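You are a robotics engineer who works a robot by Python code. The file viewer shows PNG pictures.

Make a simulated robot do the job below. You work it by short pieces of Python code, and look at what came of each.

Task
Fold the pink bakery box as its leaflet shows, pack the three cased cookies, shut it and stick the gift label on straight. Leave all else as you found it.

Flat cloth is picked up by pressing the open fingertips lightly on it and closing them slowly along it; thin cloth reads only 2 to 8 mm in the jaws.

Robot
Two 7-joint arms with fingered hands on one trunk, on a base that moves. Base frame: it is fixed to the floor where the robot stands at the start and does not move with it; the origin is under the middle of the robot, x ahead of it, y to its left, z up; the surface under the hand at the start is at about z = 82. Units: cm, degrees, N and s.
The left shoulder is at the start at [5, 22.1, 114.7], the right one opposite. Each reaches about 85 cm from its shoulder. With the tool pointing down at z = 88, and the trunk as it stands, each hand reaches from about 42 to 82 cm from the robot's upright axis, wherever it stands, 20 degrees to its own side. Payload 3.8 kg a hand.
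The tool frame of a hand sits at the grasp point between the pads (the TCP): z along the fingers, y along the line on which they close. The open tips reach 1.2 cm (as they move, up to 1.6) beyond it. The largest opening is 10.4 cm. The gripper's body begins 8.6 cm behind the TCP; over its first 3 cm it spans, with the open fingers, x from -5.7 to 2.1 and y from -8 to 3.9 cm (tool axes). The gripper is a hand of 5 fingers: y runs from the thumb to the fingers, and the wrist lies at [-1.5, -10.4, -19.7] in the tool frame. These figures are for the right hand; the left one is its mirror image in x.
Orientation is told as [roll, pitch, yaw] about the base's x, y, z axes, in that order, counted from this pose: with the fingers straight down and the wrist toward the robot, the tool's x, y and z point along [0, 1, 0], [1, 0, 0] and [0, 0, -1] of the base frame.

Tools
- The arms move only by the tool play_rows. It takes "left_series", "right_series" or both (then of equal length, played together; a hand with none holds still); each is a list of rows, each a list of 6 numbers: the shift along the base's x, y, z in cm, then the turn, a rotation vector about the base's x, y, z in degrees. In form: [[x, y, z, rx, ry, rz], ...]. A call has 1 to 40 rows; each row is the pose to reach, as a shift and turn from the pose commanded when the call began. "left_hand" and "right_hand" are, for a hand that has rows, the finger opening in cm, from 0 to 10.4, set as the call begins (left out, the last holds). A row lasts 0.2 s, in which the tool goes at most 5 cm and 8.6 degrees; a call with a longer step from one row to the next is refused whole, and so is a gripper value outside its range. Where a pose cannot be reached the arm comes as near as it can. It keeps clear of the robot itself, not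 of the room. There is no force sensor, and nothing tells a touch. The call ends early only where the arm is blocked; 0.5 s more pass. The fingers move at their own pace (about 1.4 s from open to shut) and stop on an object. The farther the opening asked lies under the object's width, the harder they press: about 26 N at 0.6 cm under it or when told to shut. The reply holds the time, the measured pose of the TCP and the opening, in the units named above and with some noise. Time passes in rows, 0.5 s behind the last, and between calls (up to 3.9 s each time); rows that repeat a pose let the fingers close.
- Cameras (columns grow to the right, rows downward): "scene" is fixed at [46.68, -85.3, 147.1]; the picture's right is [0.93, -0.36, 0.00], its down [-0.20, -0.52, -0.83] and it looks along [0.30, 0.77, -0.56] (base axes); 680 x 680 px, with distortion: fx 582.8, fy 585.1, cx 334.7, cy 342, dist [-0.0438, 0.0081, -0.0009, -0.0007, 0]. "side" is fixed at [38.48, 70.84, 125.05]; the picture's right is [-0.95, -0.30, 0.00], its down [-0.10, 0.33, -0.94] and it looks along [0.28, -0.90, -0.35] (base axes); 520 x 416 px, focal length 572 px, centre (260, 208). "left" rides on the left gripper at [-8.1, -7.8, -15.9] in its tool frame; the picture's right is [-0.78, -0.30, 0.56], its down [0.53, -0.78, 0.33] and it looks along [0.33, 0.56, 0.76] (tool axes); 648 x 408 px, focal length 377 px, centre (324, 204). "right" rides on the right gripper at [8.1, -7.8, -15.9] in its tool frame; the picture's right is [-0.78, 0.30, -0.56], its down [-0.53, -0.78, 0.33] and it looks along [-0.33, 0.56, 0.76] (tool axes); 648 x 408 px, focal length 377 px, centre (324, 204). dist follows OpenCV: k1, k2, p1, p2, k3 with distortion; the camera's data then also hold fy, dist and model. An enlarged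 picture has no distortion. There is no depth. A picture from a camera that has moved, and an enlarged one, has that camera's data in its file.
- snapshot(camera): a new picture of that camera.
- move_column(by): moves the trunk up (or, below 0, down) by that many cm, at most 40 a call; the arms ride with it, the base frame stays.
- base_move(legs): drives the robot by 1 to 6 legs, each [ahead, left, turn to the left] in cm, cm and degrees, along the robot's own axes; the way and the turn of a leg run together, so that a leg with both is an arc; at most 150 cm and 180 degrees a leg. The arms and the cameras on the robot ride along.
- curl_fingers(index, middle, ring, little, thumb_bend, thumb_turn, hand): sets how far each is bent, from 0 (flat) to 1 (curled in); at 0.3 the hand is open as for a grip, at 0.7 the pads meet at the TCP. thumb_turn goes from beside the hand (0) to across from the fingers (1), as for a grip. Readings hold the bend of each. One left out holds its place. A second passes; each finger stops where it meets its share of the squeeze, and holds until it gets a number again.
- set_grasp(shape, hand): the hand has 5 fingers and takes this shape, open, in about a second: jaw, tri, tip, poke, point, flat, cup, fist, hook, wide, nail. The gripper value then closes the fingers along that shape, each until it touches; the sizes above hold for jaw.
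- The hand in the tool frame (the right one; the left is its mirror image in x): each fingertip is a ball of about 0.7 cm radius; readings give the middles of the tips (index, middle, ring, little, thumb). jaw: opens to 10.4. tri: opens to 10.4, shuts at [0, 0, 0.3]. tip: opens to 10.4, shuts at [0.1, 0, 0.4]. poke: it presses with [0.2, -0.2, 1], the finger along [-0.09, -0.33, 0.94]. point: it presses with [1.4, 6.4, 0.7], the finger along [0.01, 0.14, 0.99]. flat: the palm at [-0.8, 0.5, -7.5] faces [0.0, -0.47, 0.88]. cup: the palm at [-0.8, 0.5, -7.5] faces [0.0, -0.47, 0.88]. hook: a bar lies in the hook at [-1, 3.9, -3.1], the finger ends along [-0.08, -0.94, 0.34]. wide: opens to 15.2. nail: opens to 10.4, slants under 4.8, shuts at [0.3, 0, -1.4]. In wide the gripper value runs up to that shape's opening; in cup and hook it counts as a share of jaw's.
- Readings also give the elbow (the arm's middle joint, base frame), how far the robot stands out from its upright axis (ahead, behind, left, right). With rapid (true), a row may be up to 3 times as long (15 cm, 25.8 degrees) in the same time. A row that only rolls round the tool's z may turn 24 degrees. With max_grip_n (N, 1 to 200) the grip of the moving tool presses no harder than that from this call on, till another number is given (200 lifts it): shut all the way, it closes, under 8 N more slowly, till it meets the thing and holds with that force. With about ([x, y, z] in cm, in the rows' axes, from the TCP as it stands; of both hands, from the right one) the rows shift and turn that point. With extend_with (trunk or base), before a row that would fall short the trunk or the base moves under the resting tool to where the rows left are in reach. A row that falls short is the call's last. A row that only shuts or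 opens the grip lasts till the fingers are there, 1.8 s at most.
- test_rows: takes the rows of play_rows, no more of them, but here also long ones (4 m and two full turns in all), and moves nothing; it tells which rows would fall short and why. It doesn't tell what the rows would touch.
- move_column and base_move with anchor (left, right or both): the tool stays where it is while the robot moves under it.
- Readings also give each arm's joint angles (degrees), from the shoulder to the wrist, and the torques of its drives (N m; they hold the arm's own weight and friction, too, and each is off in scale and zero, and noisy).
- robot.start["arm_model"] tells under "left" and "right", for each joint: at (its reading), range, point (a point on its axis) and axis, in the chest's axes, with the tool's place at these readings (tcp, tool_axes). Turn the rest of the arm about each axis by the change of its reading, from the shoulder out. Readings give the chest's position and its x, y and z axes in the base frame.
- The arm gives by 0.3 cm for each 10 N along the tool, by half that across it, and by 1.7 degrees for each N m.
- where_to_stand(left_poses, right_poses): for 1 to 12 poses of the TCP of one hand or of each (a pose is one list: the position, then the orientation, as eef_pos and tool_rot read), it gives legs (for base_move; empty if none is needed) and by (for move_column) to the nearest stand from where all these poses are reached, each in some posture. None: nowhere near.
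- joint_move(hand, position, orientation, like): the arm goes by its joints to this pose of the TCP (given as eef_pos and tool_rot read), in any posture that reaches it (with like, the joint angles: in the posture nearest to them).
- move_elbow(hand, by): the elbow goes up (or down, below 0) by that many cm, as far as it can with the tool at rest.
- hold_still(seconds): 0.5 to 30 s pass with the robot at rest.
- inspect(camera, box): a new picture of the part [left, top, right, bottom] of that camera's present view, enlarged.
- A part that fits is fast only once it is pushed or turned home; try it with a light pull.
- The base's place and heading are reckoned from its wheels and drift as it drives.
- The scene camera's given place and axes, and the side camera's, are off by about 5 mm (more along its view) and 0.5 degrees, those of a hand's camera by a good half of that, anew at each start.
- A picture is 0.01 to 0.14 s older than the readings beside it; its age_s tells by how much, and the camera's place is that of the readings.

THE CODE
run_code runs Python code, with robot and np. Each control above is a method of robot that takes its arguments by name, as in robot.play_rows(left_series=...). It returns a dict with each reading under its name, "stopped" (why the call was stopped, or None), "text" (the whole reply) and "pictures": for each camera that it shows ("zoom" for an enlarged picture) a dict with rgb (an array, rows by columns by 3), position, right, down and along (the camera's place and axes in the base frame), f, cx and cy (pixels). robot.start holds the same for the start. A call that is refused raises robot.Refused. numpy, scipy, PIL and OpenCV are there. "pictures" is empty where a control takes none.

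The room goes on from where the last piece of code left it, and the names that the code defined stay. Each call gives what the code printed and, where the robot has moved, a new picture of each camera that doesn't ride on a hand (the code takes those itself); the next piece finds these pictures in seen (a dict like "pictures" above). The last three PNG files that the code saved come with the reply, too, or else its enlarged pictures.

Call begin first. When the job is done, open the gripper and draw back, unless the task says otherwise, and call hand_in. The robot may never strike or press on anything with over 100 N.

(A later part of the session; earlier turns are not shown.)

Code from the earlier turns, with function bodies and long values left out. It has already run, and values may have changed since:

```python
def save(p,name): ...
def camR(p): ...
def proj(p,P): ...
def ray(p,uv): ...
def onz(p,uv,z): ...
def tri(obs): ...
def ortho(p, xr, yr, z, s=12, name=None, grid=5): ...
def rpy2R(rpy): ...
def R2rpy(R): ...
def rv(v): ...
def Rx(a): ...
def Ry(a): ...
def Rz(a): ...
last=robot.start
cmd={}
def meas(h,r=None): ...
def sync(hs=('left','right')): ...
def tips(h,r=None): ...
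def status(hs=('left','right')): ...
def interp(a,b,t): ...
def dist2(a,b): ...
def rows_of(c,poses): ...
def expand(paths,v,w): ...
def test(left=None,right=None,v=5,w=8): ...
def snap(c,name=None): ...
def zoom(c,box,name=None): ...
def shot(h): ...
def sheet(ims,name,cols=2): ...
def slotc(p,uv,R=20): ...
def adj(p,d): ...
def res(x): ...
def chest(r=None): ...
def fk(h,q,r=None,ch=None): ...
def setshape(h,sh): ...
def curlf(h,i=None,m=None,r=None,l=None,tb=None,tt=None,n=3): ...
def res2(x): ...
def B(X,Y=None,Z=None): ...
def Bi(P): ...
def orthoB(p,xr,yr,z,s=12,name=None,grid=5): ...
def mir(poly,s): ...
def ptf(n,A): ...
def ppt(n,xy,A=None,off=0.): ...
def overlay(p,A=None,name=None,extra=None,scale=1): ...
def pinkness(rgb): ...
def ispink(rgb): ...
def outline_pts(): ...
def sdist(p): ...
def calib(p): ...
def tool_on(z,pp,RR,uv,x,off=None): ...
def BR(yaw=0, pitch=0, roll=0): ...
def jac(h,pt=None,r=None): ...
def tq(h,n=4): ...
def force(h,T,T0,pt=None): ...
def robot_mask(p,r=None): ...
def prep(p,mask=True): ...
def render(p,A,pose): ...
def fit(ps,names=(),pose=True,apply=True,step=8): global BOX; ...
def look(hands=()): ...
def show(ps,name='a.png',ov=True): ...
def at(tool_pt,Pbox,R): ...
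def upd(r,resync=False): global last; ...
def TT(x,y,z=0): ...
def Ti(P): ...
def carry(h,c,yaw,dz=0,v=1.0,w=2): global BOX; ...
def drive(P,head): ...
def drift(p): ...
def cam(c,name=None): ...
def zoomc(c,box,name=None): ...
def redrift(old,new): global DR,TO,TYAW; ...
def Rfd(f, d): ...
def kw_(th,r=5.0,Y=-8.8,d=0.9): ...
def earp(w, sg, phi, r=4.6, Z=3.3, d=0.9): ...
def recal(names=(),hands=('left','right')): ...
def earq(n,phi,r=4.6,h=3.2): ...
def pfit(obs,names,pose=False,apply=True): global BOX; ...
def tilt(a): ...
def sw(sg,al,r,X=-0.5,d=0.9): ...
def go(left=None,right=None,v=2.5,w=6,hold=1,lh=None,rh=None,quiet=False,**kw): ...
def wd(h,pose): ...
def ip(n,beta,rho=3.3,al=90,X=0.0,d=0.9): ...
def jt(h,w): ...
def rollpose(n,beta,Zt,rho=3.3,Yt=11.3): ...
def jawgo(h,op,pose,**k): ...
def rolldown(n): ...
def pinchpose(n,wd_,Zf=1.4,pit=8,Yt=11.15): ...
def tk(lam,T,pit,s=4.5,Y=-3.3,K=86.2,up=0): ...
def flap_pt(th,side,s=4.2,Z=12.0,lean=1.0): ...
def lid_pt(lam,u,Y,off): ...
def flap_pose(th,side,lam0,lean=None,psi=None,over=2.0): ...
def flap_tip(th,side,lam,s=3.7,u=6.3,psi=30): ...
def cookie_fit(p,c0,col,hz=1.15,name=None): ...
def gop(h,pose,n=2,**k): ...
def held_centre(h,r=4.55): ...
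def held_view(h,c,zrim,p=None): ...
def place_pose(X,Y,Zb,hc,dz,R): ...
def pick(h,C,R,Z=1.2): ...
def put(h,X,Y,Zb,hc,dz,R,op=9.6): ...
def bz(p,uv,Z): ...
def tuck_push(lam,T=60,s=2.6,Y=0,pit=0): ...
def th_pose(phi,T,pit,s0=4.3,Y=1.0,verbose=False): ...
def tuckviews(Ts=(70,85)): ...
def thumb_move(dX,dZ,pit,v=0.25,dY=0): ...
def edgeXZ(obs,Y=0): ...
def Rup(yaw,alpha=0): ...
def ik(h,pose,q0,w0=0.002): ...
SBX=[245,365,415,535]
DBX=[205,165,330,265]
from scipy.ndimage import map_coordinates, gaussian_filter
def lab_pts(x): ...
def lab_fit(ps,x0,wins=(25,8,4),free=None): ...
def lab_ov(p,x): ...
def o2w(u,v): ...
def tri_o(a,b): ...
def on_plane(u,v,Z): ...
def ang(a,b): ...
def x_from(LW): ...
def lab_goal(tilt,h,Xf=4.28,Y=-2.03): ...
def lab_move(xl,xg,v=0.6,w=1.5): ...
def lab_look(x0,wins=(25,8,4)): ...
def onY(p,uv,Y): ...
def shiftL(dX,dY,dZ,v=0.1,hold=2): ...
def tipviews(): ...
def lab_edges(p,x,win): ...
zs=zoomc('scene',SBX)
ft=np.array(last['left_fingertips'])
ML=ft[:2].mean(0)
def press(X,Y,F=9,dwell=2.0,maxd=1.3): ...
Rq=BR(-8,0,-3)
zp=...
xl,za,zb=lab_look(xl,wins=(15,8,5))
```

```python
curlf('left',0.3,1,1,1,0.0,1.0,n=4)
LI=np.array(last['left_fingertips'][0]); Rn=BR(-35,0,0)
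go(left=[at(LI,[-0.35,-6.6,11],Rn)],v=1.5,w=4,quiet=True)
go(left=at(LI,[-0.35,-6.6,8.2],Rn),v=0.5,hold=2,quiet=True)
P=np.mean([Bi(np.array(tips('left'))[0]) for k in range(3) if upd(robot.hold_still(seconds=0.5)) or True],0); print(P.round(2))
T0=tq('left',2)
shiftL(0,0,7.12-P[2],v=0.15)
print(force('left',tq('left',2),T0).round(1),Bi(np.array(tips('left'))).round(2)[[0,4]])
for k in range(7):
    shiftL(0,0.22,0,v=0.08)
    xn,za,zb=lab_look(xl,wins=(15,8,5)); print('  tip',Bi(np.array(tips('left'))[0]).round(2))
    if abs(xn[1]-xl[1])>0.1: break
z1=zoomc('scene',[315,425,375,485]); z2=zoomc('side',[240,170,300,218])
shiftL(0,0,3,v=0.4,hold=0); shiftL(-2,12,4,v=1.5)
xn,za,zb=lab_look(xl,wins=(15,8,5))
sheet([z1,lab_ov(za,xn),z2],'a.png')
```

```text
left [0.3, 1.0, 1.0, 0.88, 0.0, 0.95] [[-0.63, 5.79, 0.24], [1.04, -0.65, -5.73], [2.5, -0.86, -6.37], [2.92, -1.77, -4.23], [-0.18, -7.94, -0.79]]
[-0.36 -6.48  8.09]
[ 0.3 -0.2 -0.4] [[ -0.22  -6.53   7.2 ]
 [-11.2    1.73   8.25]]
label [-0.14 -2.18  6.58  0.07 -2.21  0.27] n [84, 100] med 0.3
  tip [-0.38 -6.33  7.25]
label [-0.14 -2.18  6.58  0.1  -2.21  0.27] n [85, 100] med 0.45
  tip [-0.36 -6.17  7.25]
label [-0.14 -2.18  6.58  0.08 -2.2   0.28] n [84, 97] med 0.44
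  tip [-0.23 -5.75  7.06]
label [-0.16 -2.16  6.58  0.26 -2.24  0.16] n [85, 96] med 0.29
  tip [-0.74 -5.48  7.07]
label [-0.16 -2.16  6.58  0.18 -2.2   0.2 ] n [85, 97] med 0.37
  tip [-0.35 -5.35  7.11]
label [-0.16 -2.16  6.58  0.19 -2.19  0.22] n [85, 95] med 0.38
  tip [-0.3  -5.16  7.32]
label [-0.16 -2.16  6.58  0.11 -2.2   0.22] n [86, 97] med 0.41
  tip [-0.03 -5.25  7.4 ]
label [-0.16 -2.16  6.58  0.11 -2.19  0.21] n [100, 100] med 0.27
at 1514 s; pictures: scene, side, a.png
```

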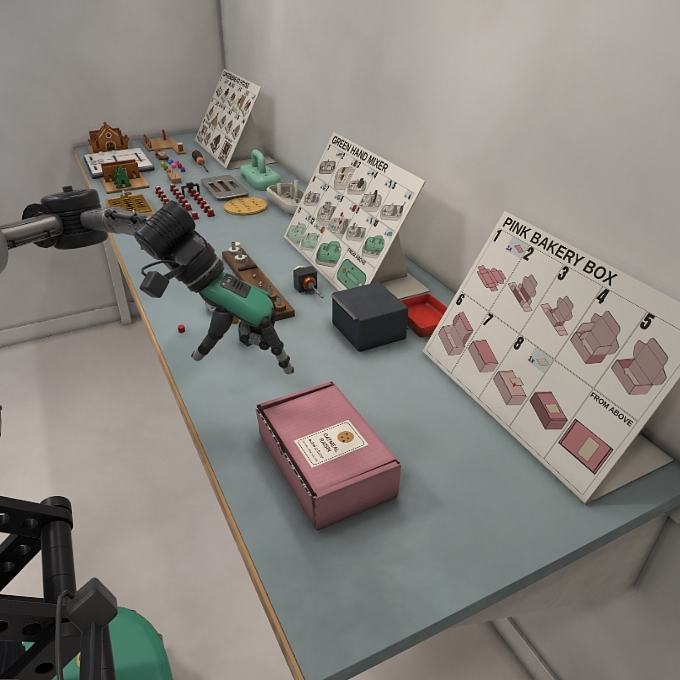

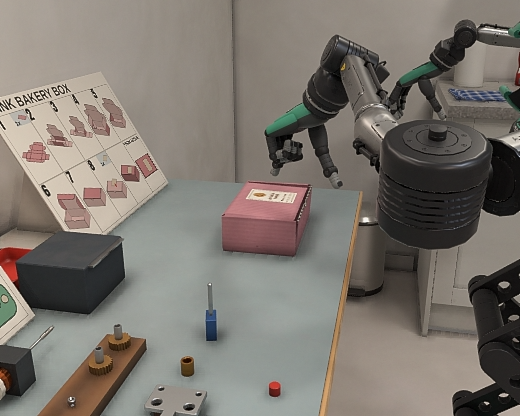

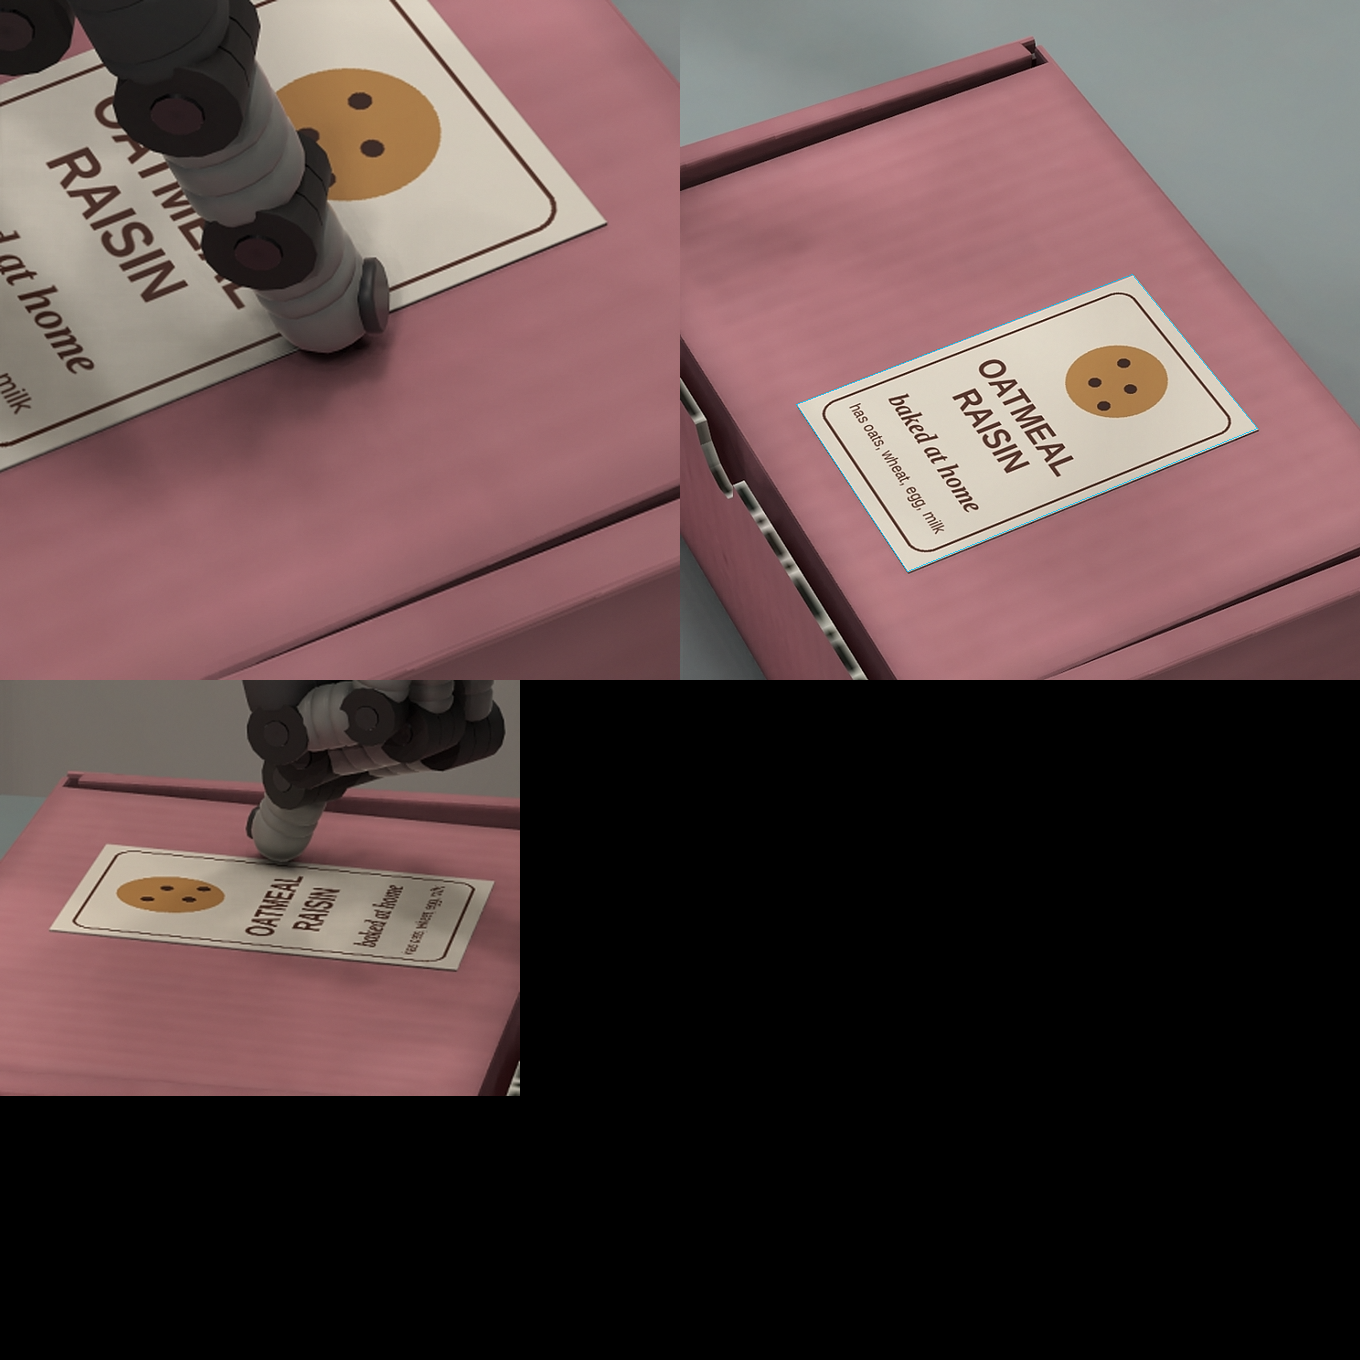

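```python
go(left=(B(-8,14,17),BR(-35,0)),v=2,quiet=True)
setshape('left','jaw'); setshape('right','jaw')
go(left=cmd['left'],right=cmd['right'],lh=10.4,rh=10.4,hold=3,quiet=True)
pl=cam('left')
go(left=[(np.array([56,4,103.]),rpy2R([0,0,-10])),(np.array([44,22,101.]),rpy2R([0,0,15]))],v=2.5,w=6)
upd(robot.hold_still(seconds=20))
xn,za,zb=lab_look(xl,wins=(15,8,5))
S=robot.snapshot(camera='scene')['pictures']['scene']['rgb']; D=robot.snapshot(camera='side')['pictures']['side']['rgb']
S0_=robot.start['pictures']['scene']['rgb']; D0_=robot.start['pictures']['side']['rgb']
df=lambda a,b: np.clip(np.abs(gaussian_filter(a.astype(float),(1,1,0))-gaussian_filter(b.astype(float),(1,1,0)))*4,0,255).astype(np.uint8)
sheet([S0_,df(S,S0_),D0_,df(D,D0_)],'a.png')
sheet([zoomc('scene',SBX),zoomc('side',DBX),pl],'b.png')
```

```text
left pos [ 43.85  22.07 100.86] rpy [-0.1  0.2 14.9] err [-0.15  0.07 -0.14] [-0.1  0.2 -0.1] w 9.85 q [ 89. 130. -67. 138.  91. -61.  25.]
label [-0.16 -2.16  6.58  0.12 -2.18  0.22] n [100, 100] med 0.27
at 1543 s; pictures: scene, side, a.png, b.png
```

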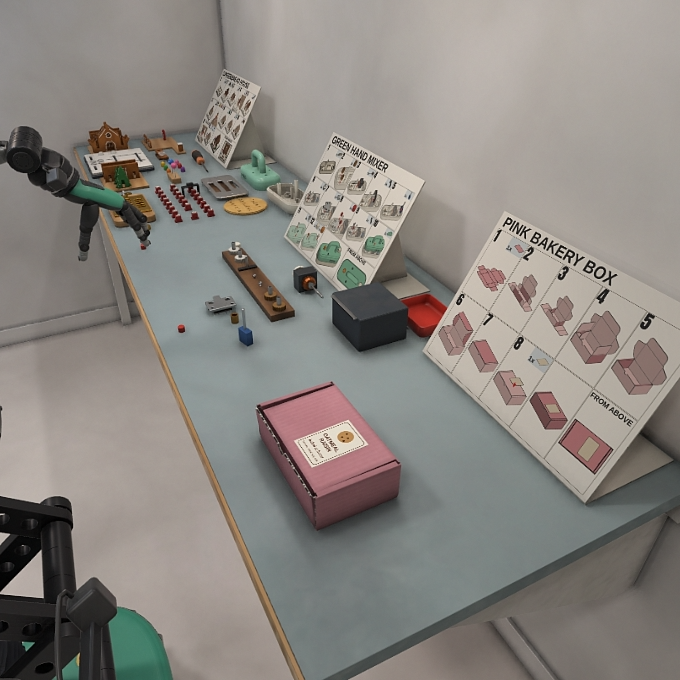

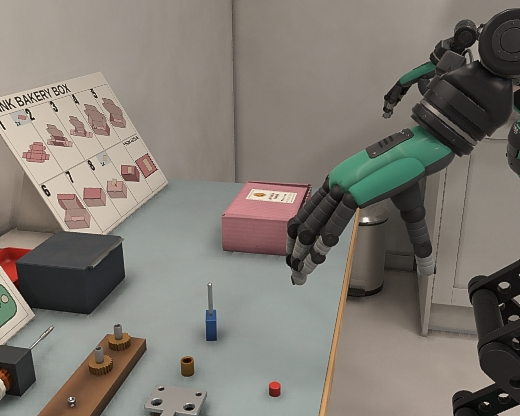

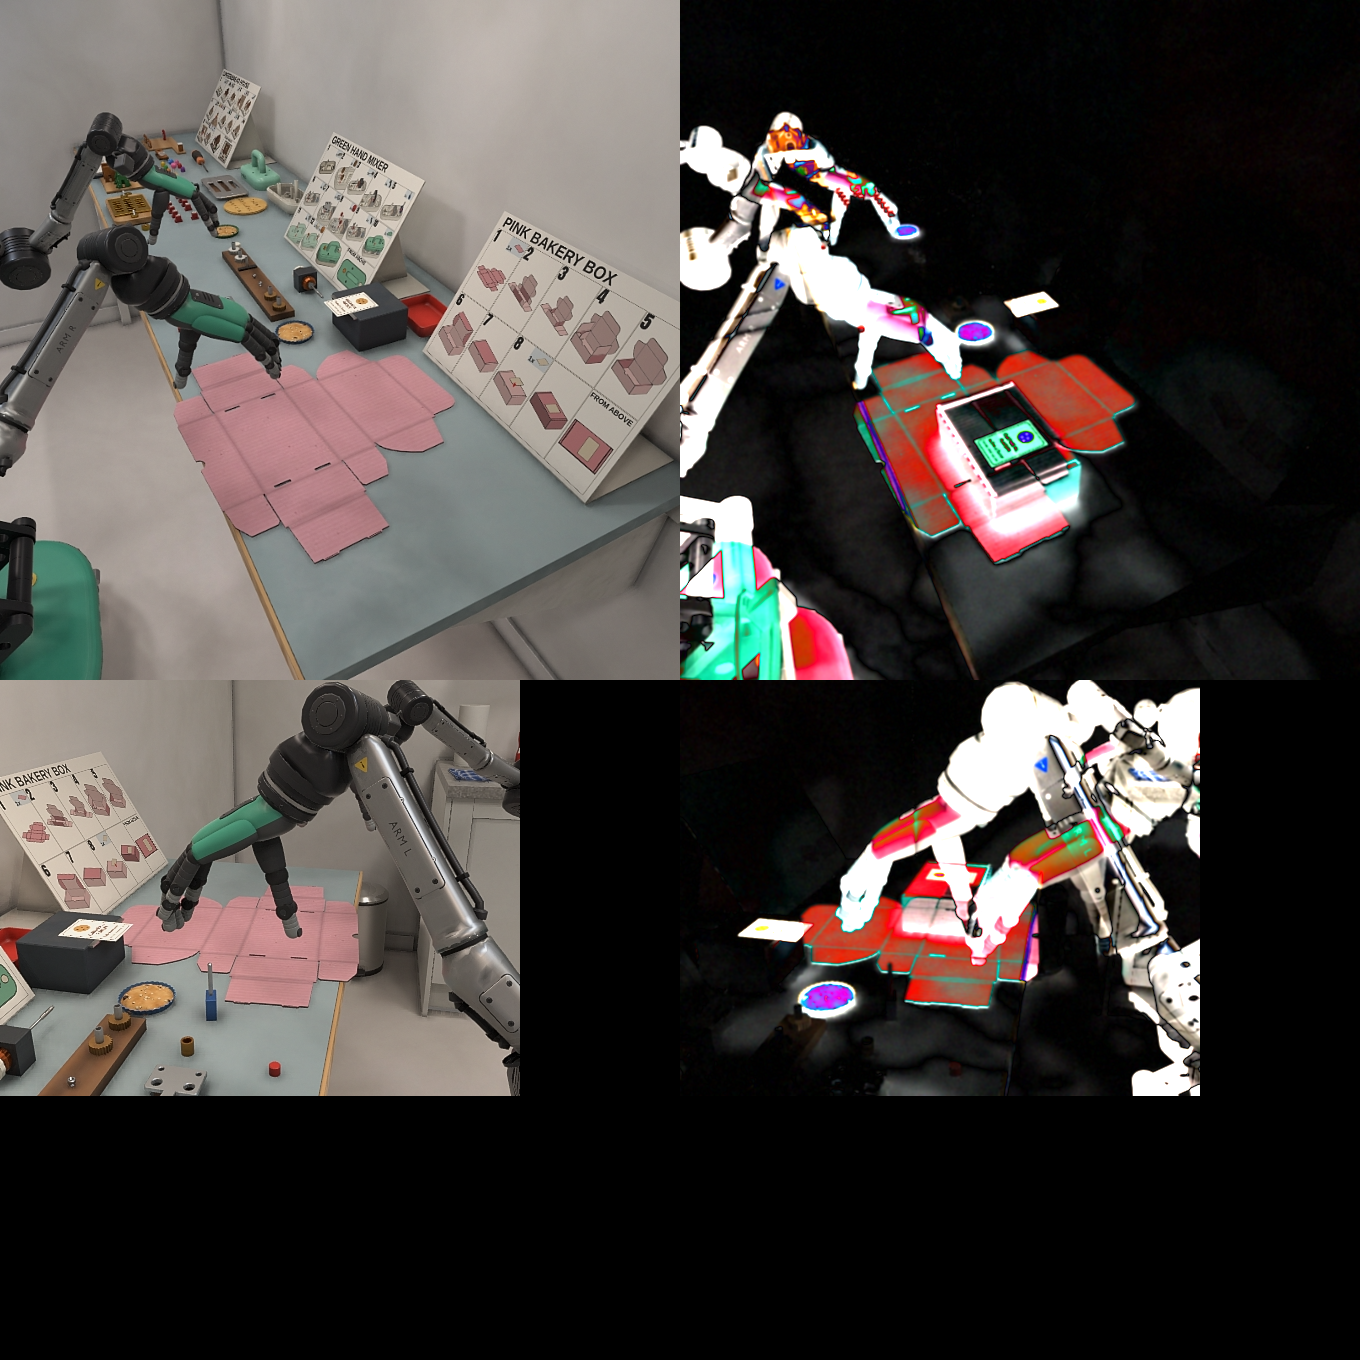

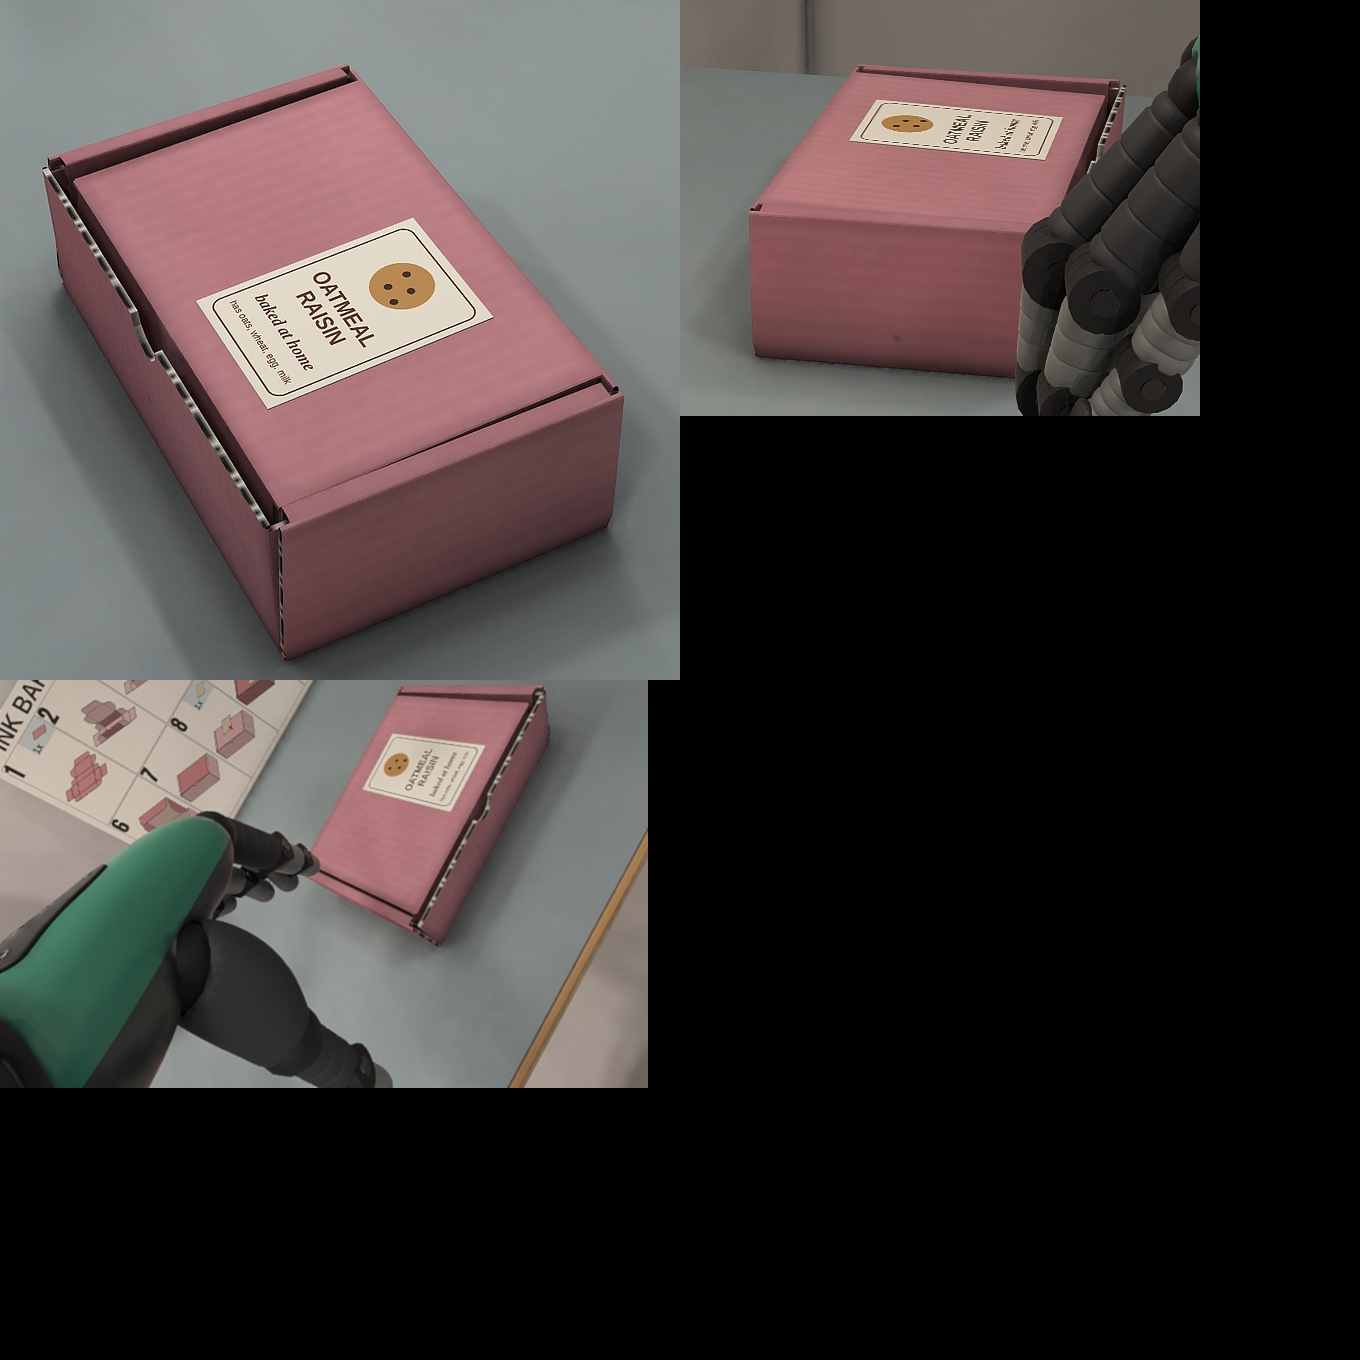

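Request:
hand_in()

```text
Handed in.
```

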